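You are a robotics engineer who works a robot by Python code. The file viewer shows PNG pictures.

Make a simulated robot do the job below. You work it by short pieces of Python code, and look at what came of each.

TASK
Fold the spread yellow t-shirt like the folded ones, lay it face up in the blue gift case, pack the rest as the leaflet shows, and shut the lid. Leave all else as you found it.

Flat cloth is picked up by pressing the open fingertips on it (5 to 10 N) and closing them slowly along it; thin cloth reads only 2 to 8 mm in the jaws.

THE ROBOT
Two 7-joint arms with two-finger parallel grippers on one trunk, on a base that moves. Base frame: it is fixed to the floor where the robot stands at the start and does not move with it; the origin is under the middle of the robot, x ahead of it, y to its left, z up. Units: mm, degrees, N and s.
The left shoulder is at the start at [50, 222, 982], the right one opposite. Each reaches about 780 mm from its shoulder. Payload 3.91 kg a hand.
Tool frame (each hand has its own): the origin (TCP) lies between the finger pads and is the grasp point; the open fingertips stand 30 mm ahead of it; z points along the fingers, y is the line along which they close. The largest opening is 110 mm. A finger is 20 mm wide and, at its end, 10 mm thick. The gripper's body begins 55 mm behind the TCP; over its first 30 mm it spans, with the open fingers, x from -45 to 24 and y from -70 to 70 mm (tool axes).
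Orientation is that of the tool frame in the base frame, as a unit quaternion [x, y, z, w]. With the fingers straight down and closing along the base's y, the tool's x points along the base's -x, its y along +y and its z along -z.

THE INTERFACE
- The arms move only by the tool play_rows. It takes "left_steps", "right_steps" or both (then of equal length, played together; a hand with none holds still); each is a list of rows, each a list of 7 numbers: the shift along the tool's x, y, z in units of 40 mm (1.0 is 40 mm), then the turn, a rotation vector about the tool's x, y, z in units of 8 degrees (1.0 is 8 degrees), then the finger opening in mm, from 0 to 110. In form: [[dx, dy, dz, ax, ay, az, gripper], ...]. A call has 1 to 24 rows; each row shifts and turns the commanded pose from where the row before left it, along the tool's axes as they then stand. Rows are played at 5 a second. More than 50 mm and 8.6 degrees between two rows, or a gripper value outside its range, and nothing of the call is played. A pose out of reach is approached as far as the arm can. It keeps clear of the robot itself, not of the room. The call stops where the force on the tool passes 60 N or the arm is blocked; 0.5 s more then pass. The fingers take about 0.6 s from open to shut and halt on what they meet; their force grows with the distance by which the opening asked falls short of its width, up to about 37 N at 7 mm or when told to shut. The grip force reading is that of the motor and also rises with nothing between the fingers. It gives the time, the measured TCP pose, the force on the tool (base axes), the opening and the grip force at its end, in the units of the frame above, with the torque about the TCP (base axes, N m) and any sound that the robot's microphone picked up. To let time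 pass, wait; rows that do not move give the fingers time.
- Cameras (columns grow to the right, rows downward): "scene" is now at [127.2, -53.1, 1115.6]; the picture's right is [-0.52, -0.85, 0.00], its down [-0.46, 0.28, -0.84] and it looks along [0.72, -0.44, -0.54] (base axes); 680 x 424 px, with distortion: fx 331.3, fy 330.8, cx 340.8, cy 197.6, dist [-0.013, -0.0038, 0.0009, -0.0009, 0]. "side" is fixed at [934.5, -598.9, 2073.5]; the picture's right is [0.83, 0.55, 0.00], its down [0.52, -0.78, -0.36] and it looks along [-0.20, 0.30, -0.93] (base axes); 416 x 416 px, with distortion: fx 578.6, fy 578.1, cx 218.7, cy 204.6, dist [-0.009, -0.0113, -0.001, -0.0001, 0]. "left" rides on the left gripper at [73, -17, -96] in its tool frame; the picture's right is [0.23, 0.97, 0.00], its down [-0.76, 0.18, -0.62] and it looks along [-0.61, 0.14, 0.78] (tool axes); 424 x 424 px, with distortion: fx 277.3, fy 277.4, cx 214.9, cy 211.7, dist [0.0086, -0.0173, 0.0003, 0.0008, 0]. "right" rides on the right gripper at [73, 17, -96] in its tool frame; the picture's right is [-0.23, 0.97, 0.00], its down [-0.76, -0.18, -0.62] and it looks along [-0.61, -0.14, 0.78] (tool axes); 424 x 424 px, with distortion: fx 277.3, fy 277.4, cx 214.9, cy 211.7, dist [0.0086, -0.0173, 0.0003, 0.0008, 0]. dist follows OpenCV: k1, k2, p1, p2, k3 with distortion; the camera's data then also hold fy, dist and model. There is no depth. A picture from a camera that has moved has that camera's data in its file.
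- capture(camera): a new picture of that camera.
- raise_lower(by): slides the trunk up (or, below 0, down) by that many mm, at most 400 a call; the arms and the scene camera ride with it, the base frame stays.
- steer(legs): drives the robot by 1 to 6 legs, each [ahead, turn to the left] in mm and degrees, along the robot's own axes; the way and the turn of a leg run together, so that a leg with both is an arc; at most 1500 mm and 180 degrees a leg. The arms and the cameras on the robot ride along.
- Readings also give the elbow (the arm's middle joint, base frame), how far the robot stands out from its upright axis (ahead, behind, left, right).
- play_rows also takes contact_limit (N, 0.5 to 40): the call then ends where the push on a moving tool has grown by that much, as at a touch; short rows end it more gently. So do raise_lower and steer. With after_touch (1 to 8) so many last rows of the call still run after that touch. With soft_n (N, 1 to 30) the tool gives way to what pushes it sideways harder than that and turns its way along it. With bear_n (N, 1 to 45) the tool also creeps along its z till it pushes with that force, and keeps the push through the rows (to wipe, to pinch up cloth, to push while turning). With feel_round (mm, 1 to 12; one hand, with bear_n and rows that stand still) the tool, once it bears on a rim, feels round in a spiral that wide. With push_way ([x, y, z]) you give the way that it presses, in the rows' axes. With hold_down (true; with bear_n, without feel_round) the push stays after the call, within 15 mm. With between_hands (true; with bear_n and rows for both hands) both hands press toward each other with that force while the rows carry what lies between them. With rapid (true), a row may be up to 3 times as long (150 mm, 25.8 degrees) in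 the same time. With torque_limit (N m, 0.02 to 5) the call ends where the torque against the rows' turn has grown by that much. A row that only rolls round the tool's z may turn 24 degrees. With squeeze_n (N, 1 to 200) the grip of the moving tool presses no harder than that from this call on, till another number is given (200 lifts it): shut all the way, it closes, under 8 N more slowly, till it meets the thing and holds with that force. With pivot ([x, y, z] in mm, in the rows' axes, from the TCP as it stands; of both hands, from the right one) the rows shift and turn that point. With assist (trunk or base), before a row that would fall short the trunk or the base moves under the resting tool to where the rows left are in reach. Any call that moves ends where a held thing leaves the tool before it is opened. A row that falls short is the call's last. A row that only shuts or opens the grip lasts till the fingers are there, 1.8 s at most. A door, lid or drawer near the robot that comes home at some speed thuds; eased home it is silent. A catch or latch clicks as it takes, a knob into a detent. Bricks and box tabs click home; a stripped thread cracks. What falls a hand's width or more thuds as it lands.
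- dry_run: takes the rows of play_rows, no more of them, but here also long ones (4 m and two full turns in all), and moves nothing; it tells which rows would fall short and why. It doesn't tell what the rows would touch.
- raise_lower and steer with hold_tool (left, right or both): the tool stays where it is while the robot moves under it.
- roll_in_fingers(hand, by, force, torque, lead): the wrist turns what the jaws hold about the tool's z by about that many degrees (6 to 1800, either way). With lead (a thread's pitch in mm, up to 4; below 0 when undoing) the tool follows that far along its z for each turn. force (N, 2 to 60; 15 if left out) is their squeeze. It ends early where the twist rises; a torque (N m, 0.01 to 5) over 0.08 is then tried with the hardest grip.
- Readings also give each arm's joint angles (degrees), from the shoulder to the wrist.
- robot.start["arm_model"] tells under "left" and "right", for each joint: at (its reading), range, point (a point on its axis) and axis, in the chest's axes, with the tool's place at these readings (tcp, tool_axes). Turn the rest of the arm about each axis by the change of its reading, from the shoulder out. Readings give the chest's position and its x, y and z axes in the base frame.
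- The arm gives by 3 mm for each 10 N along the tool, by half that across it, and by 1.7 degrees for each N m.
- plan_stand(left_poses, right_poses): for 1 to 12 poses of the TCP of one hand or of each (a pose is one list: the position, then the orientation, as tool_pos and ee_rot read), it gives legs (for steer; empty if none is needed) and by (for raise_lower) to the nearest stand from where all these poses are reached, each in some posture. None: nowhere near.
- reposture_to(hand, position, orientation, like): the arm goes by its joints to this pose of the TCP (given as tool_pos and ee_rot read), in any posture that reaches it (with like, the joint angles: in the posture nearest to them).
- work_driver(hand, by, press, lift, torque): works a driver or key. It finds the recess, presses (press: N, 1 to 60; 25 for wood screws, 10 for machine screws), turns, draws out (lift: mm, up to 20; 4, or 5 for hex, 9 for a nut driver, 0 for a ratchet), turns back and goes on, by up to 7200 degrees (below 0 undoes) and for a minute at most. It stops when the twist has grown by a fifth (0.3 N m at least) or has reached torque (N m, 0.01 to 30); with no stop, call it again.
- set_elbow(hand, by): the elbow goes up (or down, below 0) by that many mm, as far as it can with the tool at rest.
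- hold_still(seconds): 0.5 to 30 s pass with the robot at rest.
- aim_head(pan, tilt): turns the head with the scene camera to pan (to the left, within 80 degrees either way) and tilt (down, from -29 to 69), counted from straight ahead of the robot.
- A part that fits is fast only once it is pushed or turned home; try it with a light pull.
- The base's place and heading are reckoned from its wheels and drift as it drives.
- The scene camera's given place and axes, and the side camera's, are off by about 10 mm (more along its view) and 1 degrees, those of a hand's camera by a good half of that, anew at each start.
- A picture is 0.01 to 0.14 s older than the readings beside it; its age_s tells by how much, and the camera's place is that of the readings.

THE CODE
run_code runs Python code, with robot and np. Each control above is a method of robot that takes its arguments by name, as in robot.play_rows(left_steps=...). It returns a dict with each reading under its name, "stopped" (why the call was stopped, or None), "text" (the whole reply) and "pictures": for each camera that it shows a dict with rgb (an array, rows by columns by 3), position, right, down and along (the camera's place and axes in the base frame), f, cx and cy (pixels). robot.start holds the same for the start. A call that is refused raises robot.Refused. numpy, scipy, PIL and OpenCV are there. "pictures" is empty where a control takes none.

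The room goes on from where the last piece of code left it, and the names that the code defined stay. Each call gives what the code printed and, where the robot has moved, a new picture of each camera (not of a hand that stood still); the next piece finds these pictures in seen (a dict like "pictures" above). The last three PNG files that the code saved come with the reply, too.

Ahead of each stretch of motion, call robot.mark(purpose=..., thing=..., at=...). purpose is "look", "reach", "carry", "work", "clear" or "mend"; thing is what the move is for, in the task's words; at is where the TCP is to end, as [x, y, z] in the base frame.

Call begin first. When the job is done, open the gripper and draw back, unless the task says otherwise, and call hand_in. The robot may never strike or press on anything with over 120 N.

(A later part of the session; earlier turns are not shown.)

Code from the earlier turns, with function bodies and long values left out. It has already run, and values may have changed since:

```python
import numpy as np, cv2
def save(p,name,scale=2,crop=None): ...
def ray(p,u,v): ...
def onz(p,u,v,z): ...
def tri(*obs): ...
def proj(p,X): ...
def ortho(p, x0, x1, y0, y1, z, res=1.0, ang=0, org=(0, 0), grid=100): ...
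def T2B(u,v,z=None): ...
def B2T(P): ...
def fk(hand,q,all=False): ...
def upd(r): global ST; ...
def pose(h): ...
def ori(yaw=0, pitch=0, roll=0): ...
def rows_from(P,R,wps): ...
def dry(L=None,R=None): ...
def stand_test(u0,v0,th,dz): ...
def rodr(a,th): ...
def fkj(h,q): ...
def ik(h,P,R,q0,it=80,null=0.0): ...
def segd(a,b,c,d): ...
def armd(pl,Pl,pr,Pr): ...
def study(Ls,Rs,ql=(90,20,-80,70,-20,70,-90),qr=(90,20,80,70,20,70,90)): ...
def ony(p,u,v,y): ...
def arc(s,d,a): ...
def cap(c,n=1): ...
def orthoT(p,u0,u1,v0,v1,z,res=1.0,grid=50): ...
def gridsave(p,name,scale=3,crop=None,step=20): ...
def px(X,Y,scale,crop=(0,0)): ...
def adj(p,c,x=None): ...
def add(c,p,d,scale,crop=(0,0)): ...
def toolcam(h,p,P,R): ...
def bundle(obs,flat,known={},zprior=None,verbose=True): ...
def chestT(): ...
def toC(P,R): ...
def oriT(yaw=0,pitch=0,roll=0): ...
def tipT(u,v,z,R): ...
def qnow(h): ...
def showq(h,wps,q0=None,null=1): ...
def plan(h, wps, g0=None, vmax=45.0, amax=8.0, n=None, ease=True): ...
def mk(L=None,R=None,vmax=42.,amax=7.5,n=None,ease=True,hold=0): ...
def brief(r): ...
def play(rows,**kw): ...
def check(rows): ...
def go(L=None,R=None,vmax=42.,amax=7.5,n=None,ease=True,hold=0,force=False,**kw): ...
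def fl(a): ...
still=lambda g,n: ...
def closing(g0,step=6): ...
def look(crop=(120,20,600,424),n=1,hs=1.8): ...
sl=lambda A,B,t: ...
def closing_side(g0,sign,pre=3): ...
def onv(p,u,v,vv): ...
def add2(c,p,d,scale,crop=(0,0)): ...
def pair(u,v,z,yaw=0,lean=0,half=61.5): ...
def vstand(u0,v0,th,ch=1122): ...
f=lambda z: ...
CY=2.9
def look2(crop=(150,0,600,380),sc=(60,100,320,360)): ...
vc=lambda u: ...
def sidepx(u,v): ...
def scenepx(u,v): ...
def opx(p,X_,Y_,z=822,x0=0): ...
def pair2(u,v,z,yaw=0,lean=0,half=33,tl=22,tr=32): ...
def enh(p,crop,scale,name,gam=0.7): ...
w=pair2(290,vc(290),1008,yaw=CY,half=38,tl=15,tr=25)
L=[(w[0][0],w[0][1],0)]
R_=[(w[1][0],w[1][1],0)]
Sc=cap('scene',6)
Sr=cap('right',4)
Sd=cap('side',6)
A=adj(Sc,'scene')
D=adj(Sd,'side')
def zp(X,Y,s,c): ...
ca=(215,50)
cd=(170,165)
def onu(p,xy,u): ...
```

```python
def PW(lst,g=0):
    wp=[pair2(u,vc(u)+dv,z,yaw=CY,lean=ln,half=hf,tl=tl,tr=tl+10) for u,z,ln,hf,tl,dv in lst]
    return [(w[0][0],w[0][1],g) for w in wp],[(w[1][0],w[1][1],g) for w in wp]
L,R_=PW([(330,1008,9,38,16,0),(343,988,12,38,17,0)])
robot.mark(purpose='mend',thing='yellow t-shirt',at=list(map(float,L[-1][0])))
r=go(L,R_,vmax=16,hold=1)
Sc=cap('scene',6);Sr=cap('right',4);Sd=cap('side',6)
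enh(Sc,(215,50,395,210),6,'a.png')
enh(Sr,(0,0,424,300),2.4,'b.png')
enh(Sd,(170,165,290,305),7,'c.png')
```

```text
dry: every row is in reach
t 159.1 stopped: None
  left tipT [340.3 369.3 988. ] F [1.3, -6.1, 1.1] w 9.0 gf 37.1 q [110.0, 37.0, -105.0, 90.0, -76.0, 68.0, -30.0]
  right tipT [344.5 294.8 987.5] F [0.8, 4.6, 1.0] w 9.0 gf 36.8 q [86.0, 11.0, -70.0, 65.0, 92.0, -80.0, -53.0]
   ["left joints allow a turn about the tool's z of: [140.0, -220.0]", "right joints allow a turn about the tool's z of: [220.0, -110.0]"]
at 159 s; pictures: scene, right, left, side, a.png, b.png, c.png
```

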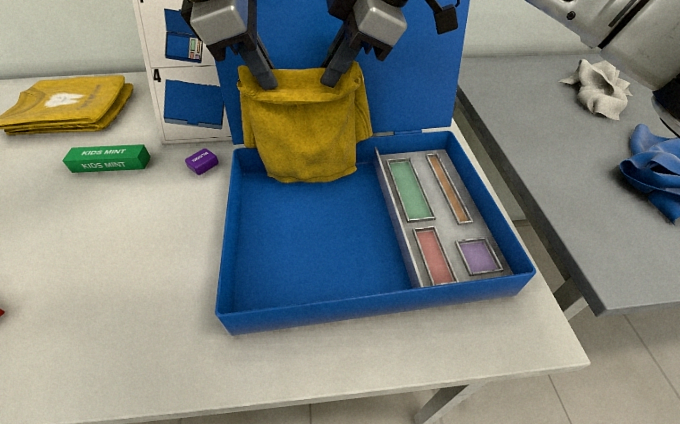

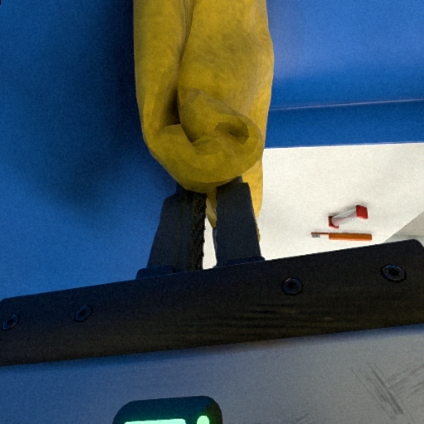

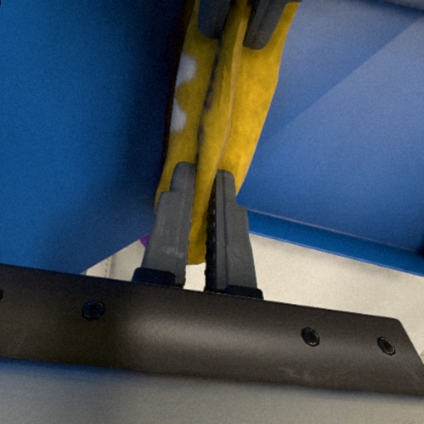

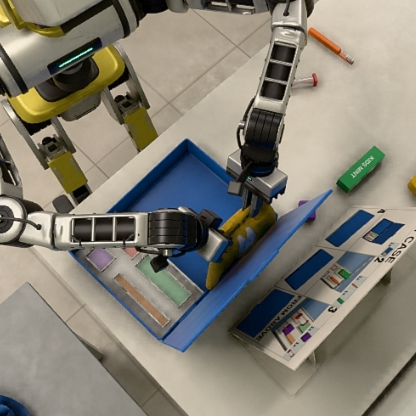

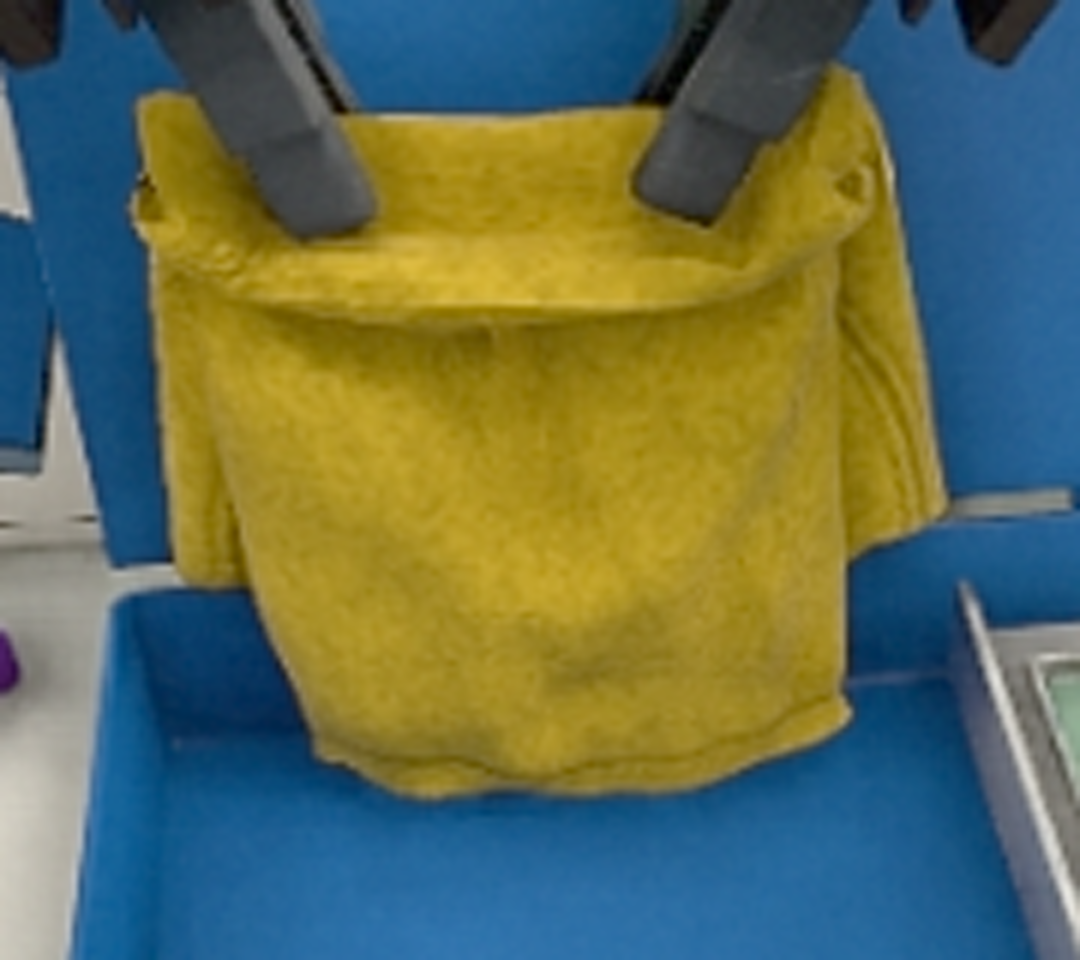

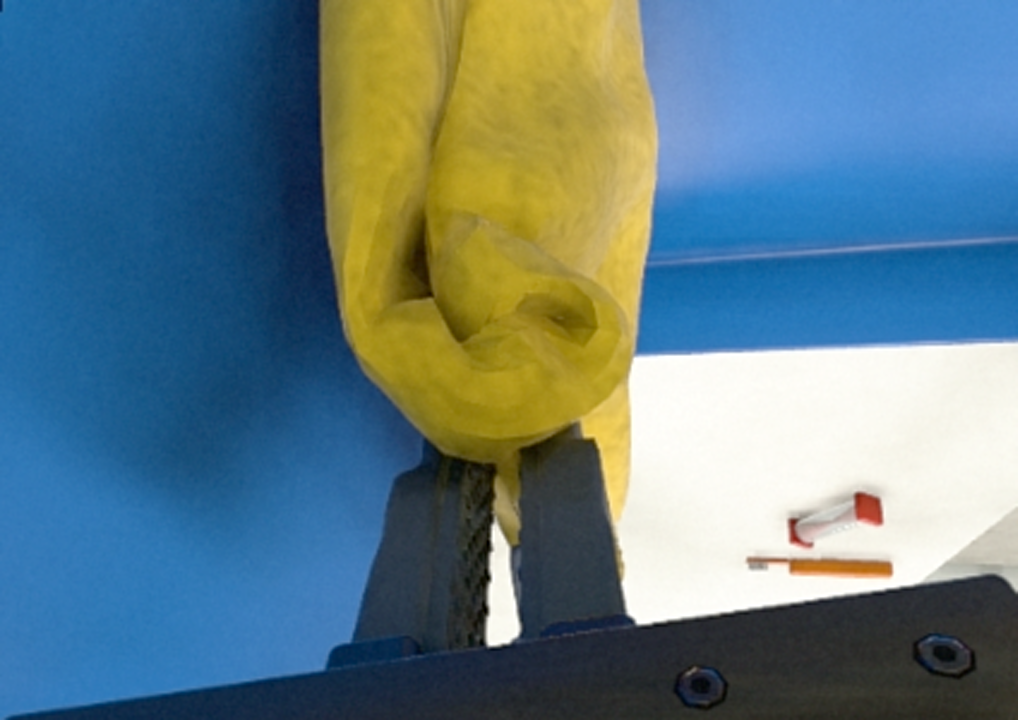

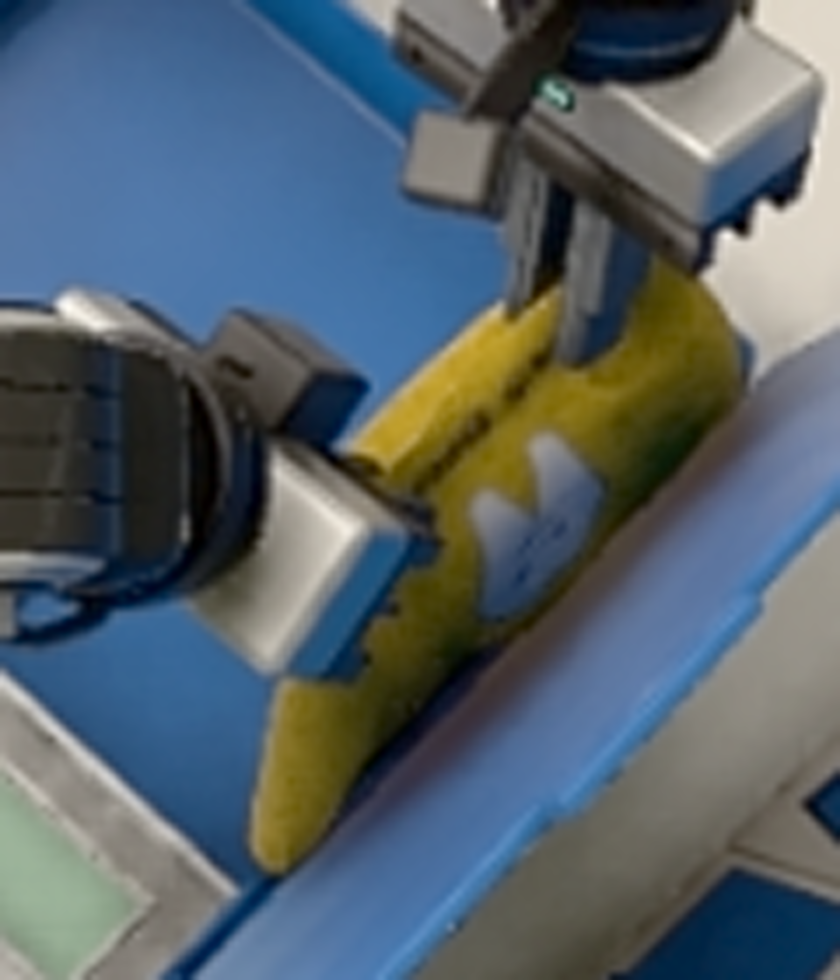

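```python
A=adj(Sc,'scene')
for nm,X,Y in(('hemM',545,795),('hemL',318,750),('hemR',850,712)):
    print(nm,[B2T(onz(A,*zp(X,Y,6,ca),z)).round(0) for z in(805,815,830)])
L,R_=PW([(322,968,12,37.5,17,0),(277,930,12,37,18,1),(223,880,11,37,18,1),(186,843,9,37,18,1),(166,828,7,37,18,1)])
rows=mk(L,R_,vmax=20);print(len(rows['left_steps']));check(rows);
```

```text
hemM [array([328., 337., 805.]), array([318., 336., 815.]), array([303., 336., 830.])]
hemL [array([352., 403., 805.]), array([341., 401., 815.]), array([325., 398., 830.])]
hemR [array([355., 245., 805.]), array([345., 247., 815.]), array([328., 249., 830.])]
15
dry: every row is in reach
at 159 s; pictures: scene, side
```

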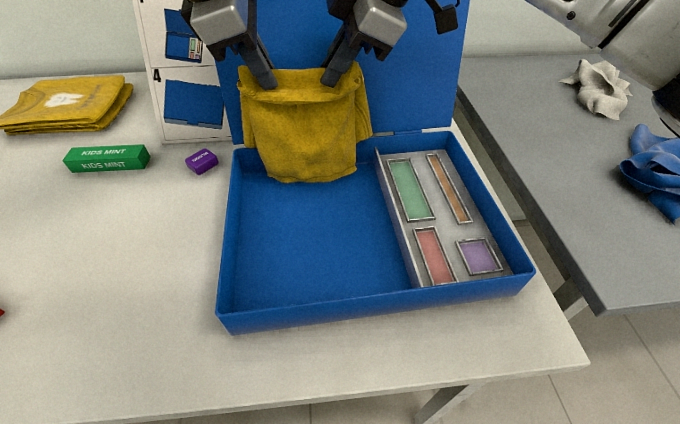

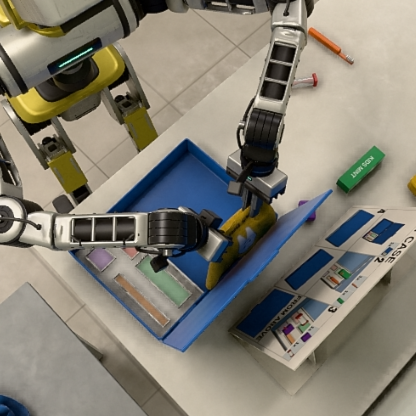

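```python
L,R_=PW([(324,969,12,37.5,17,0),(270,932,12,37,18,1),(214,884,11,37,18,1),(179,847,9,37,18,1),(161,829,7,37,18,1)])
robot.mark(purpose='mend',thing='yellow t-shirt',at=list(map(float,L[-1][0])))
r=go(L,R_,vmax=20,hold=1)
S=look2()
```

```text
dry: every row is in reach
t 163.1 stopped: None
  left tipT [161.4 361.4 828.2] F [-1.8, -5.0, 2.7] w 9.0 gf 37.3 q [98.0, 44.0, -118.0, 128.0, -111.0, 52.0, 10.0]
  right tipT [163.8 286.5 829.4] F [1.1, 5.7, 1.9] w 9.0 gf 37.0 q [66.0, 33.0, -82.0, 112.0, 75.0, -64.0, -28.0]
   ["left joints allow a turn about the tool's z of: [200.0, -170.0]", "right joints allow a turn about the tool's z of: [230.0, -140.0]"]
at 163 s; pictures: scene, right, left, side, a.png, b.png, c.png
```

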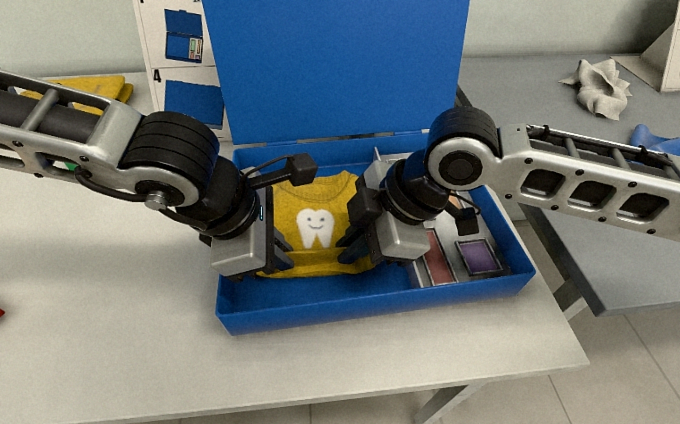

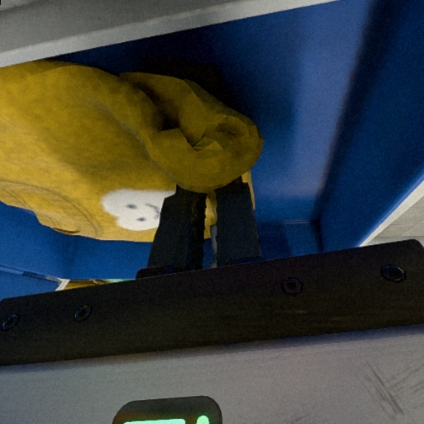

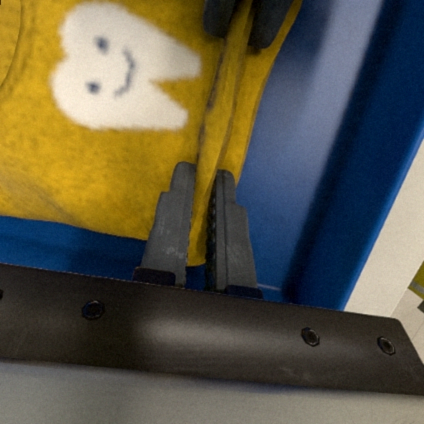

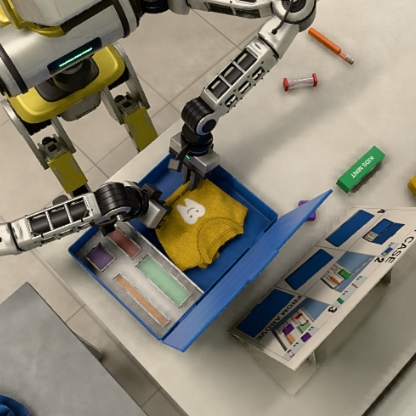

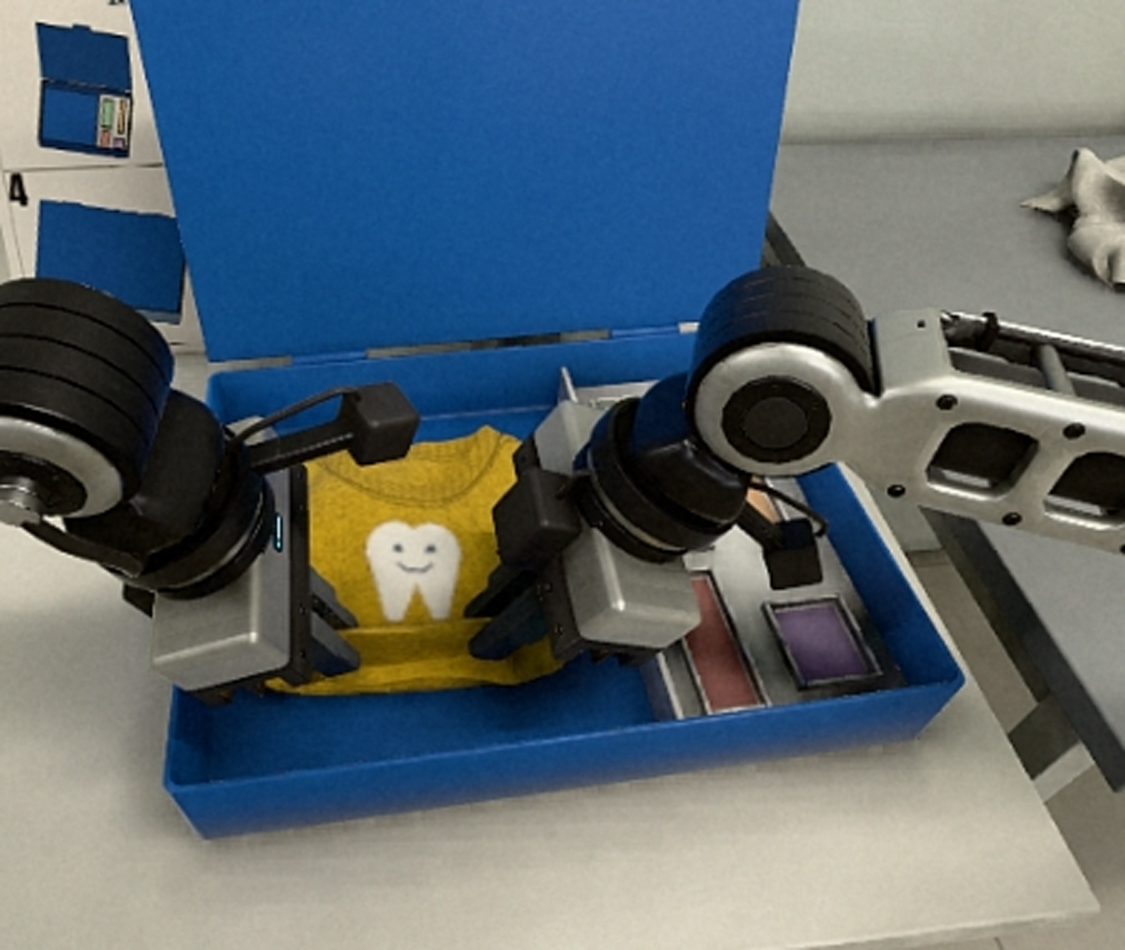

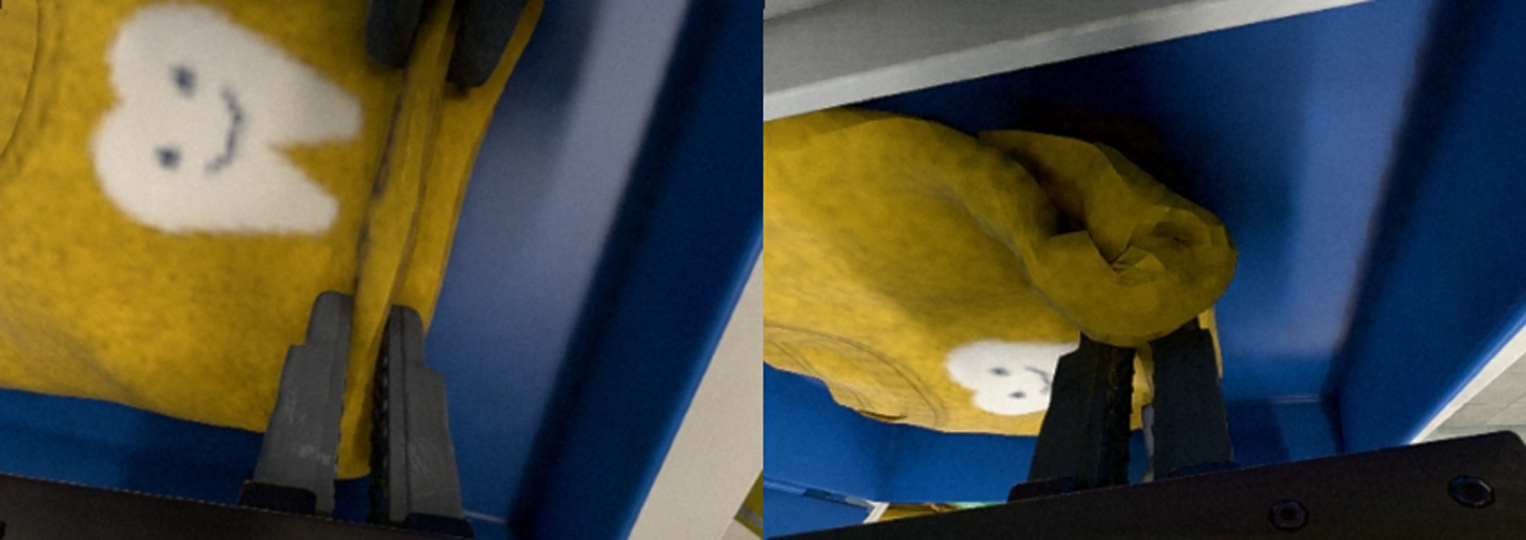

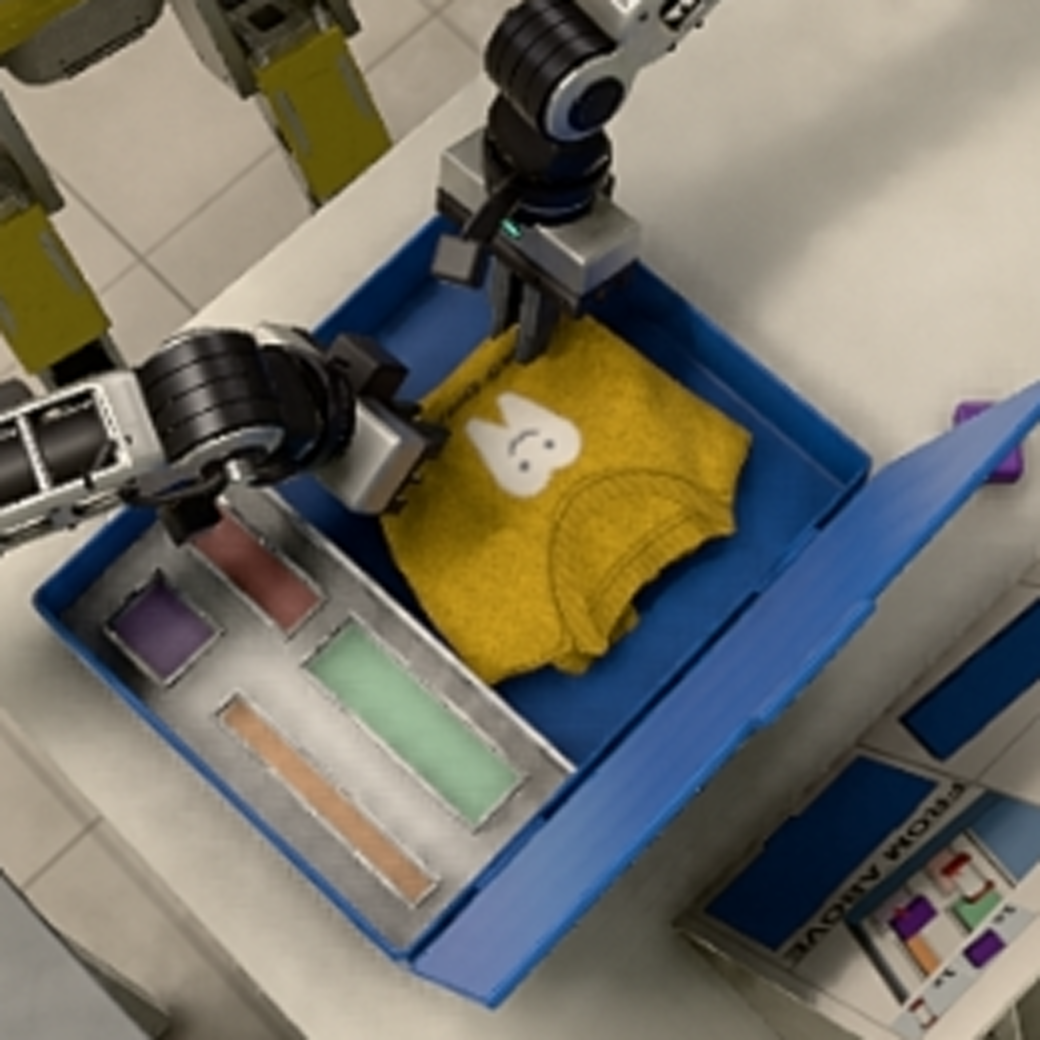

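```python
L,R_=PW([(161,819.5,4,35.5,18,1)])
r=go(L,R_,n=3)
L,R_=PW([(142,819.5,3,35.5,18,1)],g=54)
rows=mk(L,R_,n=7,ease=False)
for k in rows:
    for i,row in enumerate(rows[k]): row[6]=float(9+45*(i+1)/7)
    rows[k]+=still(54,1)
print(np.round(rows['left_steps'],2))
r=play(rows)
S=look2()
```

```text
dry: every row is in reach
t 164.0 stopped: None
  left tipT [158.9 360.1 820.9] F [-1.8, -3.6, 3.6] w 9.0 gf 37.1 q [97.0, 43.0, -118.0, 125.0, -107.0, 51.0, 8.0]
  right tipT [162.8 287.5 820.3] F [2.0, 3.1, 3.9] w 9.0 gf 37.4 q [65.0, 32.0, -82.0, 108.0, 79.0, -65.0, -30.0]
   ["left joints allow a turn about the tool's z of: [190.0, -170.0]", "right joints allow a turn about the tool's z of: [230.0, -140.0]"]
[[ 0.   0.1  0.  -0.   0.  -0.  15.4]
 [ 0.   0.1  0.  -0.   0.  -0.  21.9]
 [ 0.   0.1  0.  -0.   0.  -0.  28.3]
 [ 0.   0.1  0.  -0.   0.  -0.  34.7]
 [ 0.   0.1  0.  -0.   0.  -0.  41.1]
 [ 0.   0.1  0.  -0.   0.  -0.  47.6]
 [ 0.   0.1  0.  -0.   0.  -0.  54. ]
 [ 0.   0.   0.   0.   0.   0.  54. ]]
t 165.8 stopped: None
  left tipT [139.7 359.7 818.5] F [1.3, -1.7, 1.7] w 54.0 gf 0.3 q [96.0, 43.0, -118.0, 128.0, -108.0, 52.0, 11.0]
  right tipT [143.5 285.9 818.5] F [-0.1, 0.9, 1.3] w 54.0 gf 0.4 q [64.0, 33.0, -82.0, 112.0, 77.0, -66.0, -26.0]
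   ["left joints allow a turn about the tool's z of: [190.0, -170.0]", "right joints allow a turn about the tool's z of: [230.0, -140.0]"]
at 166 s; pictures: scene, right, left, side, a.png, b.png, c.png
```

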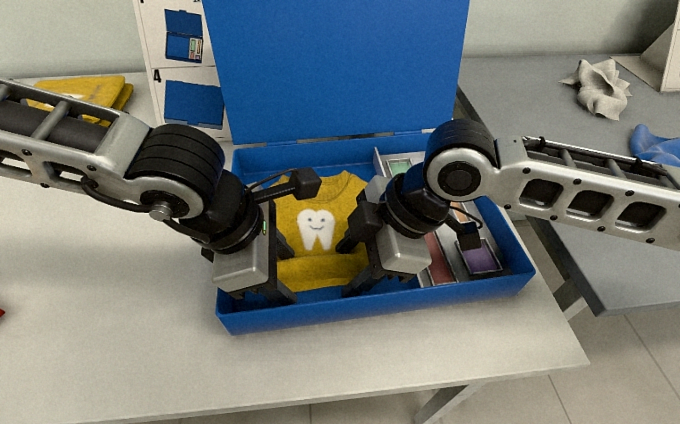

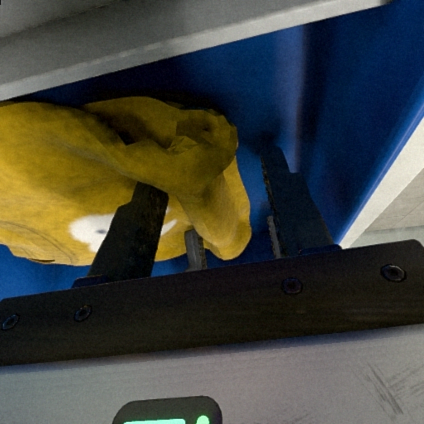

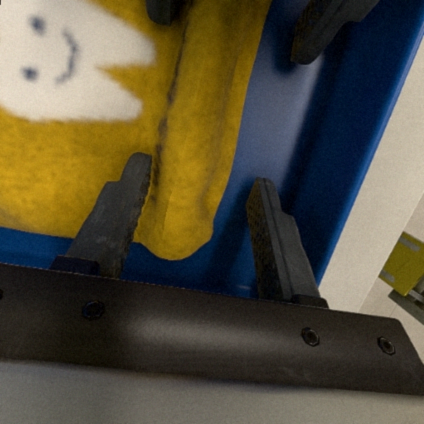

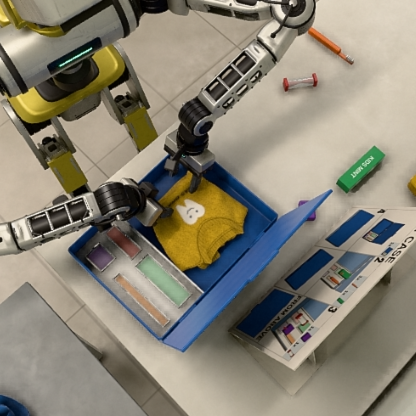

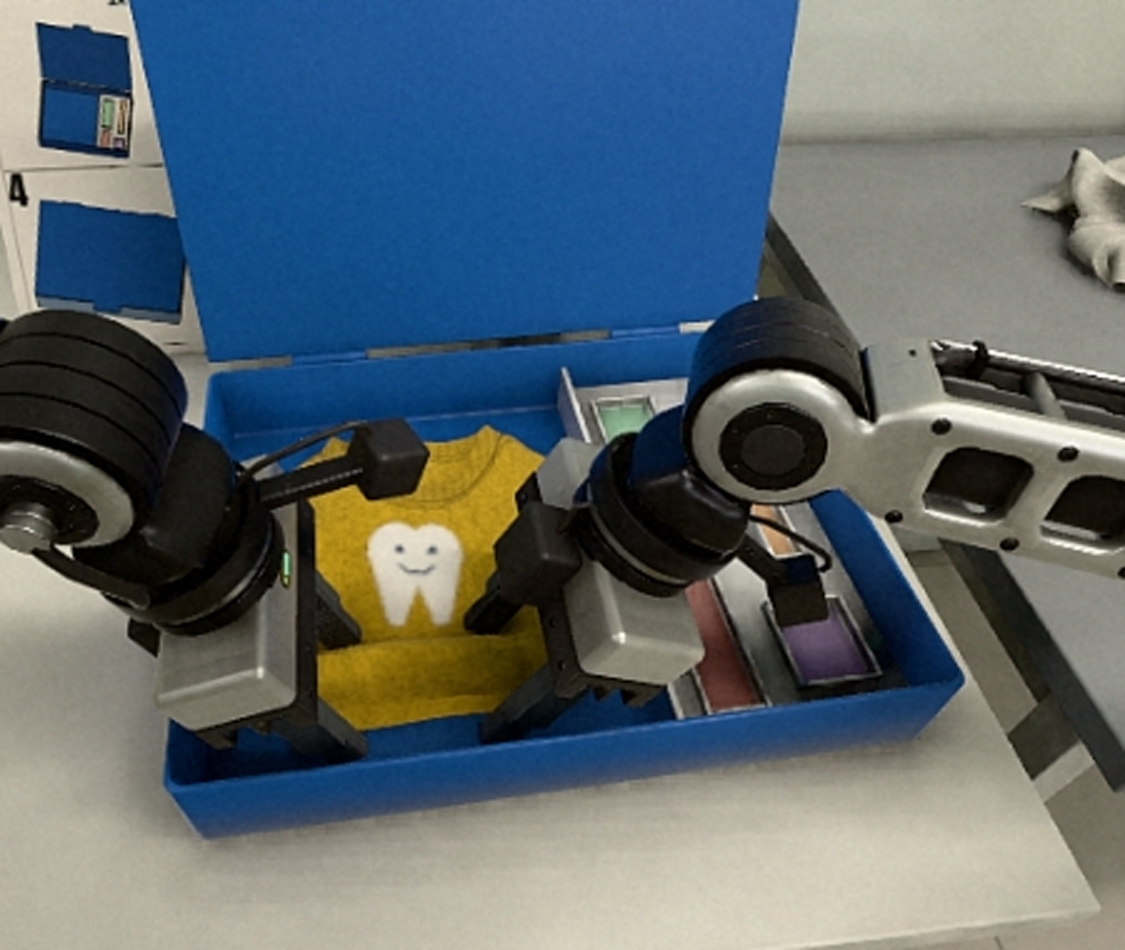

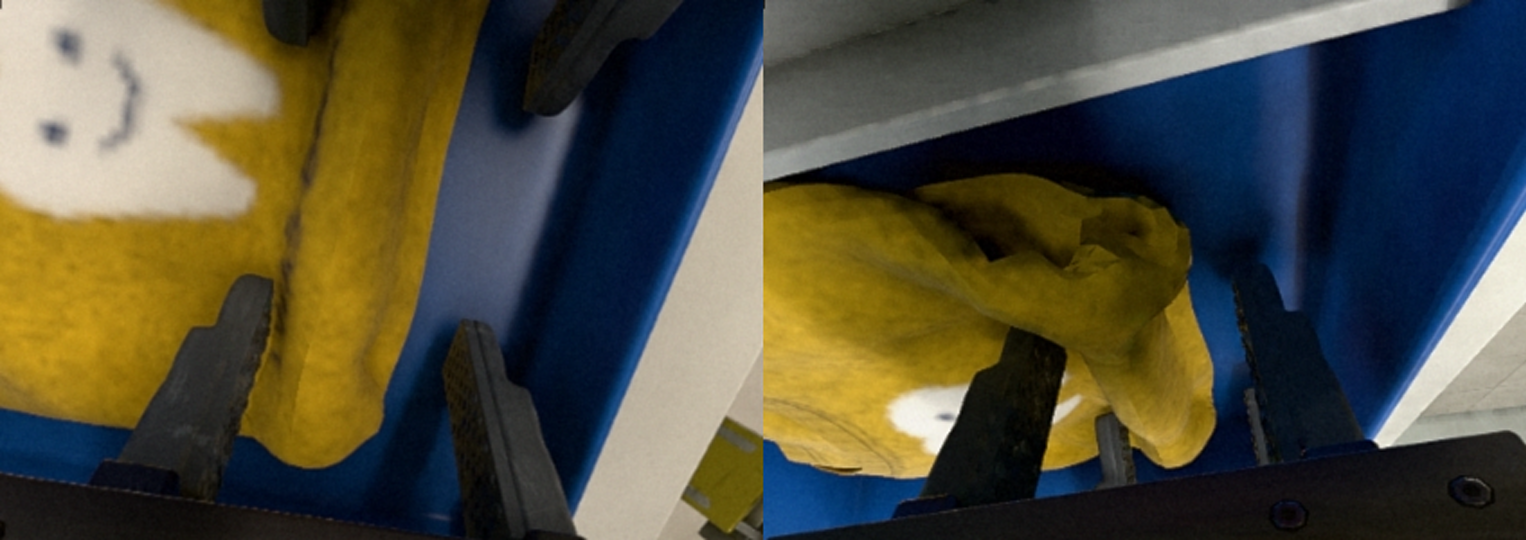

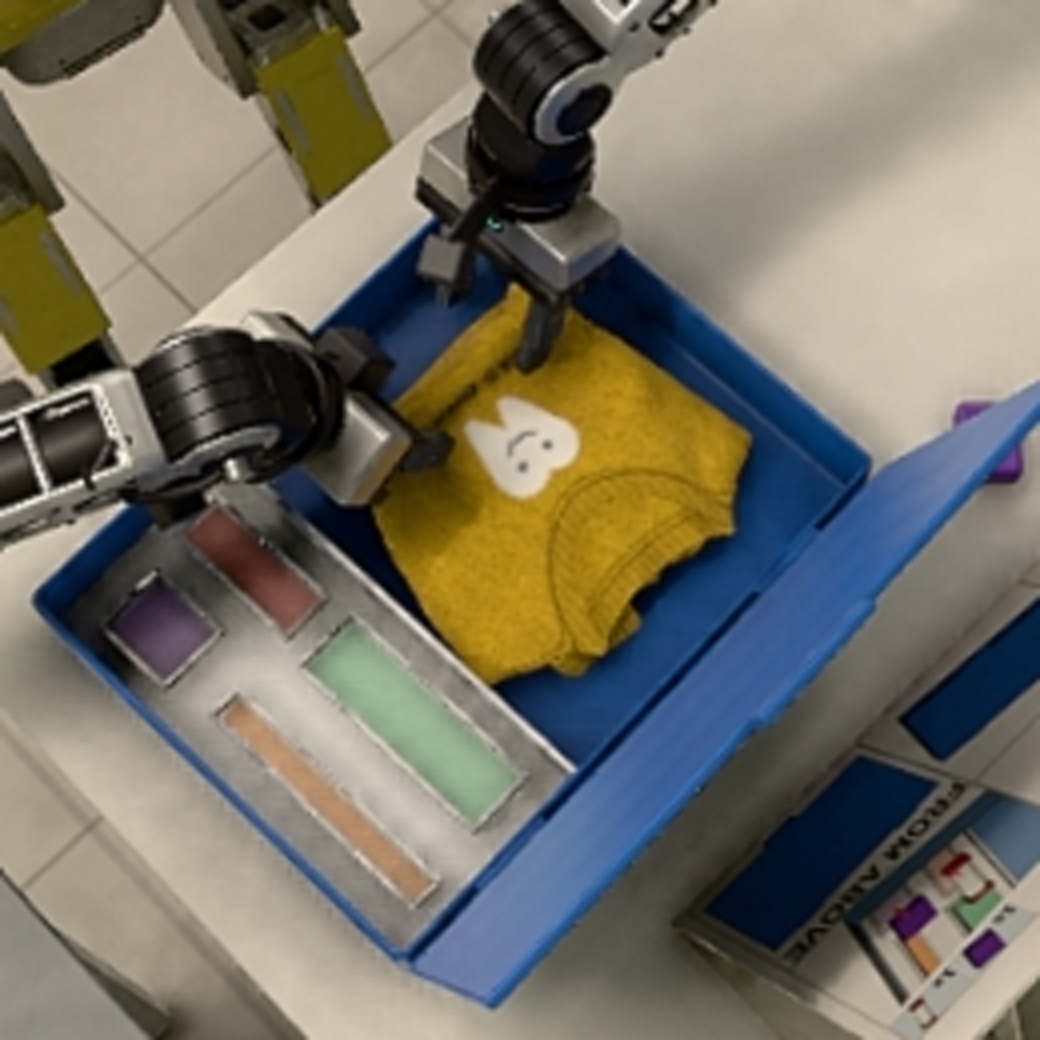

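```python
Sc=cap('scene',8);Sr=cap('right',6);Sl=cap('left',6)
enh(Sc,(245,165,395,315),6.5,'a.png')
enh(Sr,(0,60,330,300),3.6,'b.png')
enh(Sl,(60,0,340,290),3.6,'c.png')
A=adj(Sc,'scene');Rr=adj(Sr,'right');Ll=adj(Sl,'left')
print(B2T(Rr['position']).round(0),B2T(Ll['position']).round(0),B2T(A['position']).round(0))
```

```text
[125. 158. 896.] [146. 322. 963.] [ -81.  314. 1212.]
at 166 s; pictures: a.png, b.png, c.png
```

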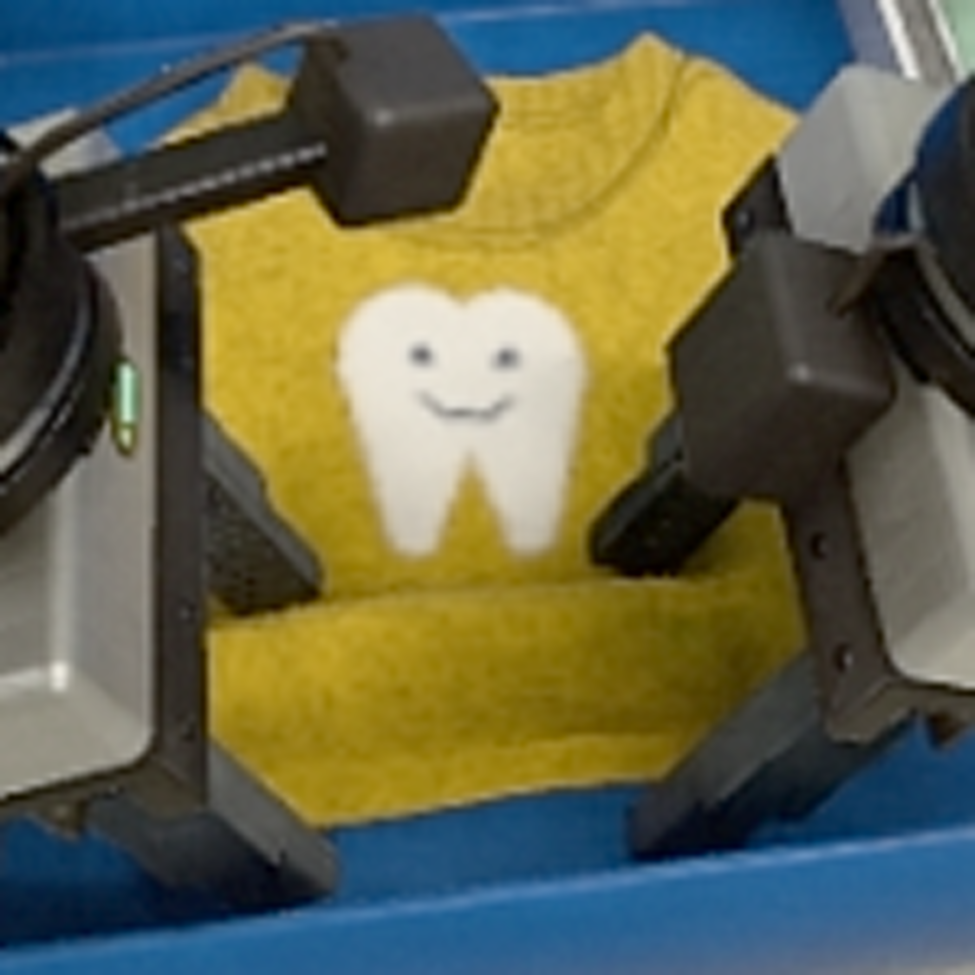

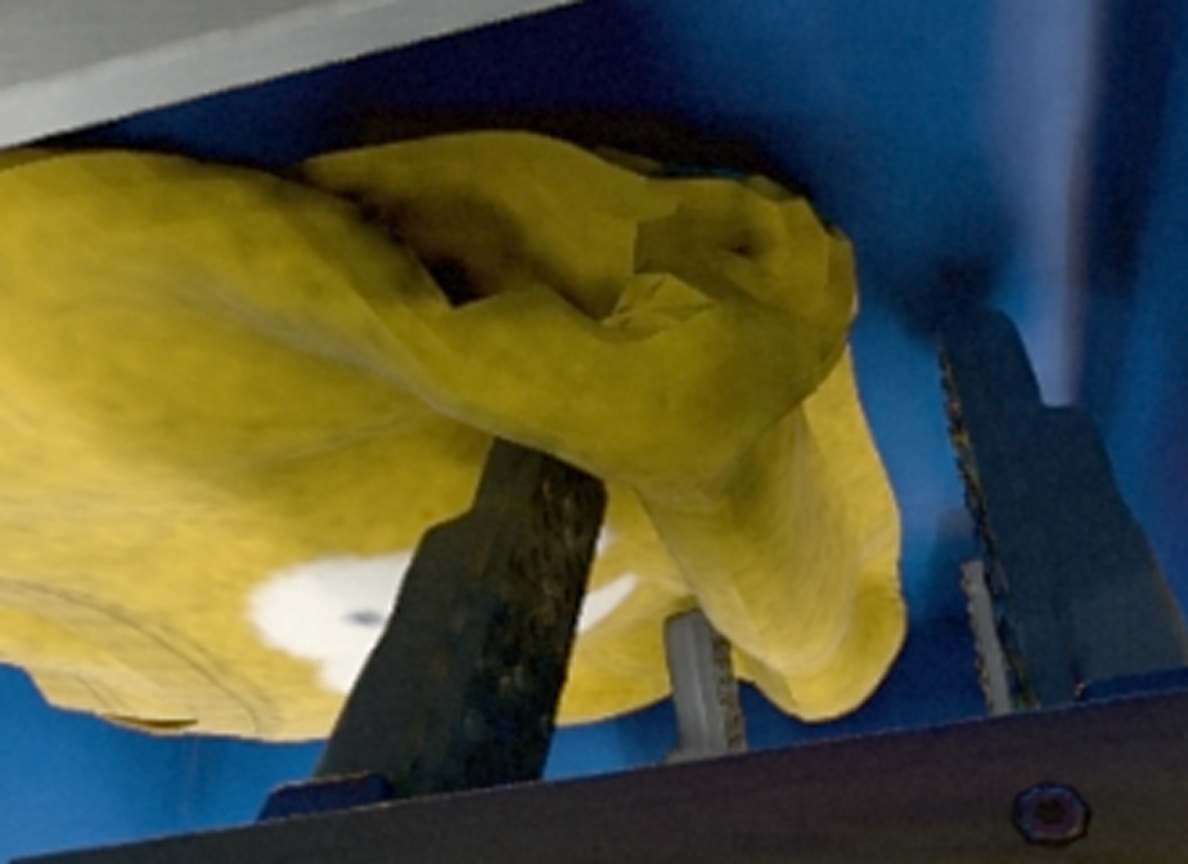

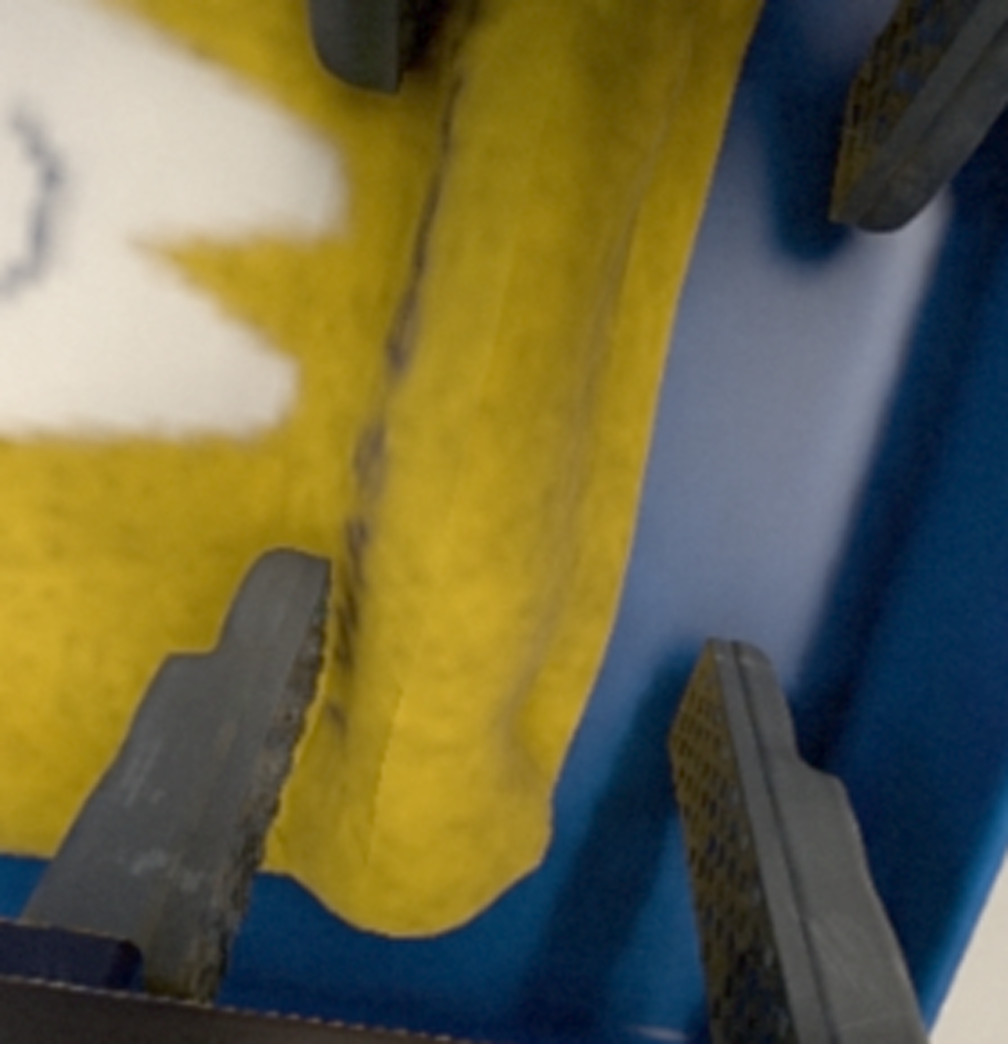

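```python
L1,R1=PW([(146,850,2,40,16,1)],g=54)
L2,R2=PW([(165,858,0,48,12,1)],g=22)
robot.mark(purpose='mend',thing='yellow t-shirt',at=list(map(float,L2[-1][0])))
r=go(L1+L2,R1+R2,vmax=16,hold=1)
Sc=cap('scene',6);Sr=cap('right',4);Sl=cap('left',4)
enh(Sc,(235,155,405,315),6,'a.png')
enh(Sr,(0,20,360,300),3,'b.png')
enh(Sl,(40,0,360,290),3,'c.png')
```

```text
dry: every row is in reach
t 167.4 stopped: None
  left tipT [162.5 372.  857.6] F [-2.0, -0.6, 1.3] w 21.9 gf 0.0 q [103.0, 42.0, -115.0, 122.0, -90.0, 59.0, -0.0]
  right tipT [167.3 276.1 857.7] F [-1.1, -0.2, 0.4] w 22.5 gf 0.0 q [72.0, 29.0, -80.0, 106.0, 85.0, -76.0, -28.0]
   ["left joints allow a turn about the tool's z of: [170.0, -170.0]", "right joints allow a turn about the tool's z of: [200.0, -140.0]"]
at 167 s; pictures: scene, right, left, side, a.png, b.png, c.png
```

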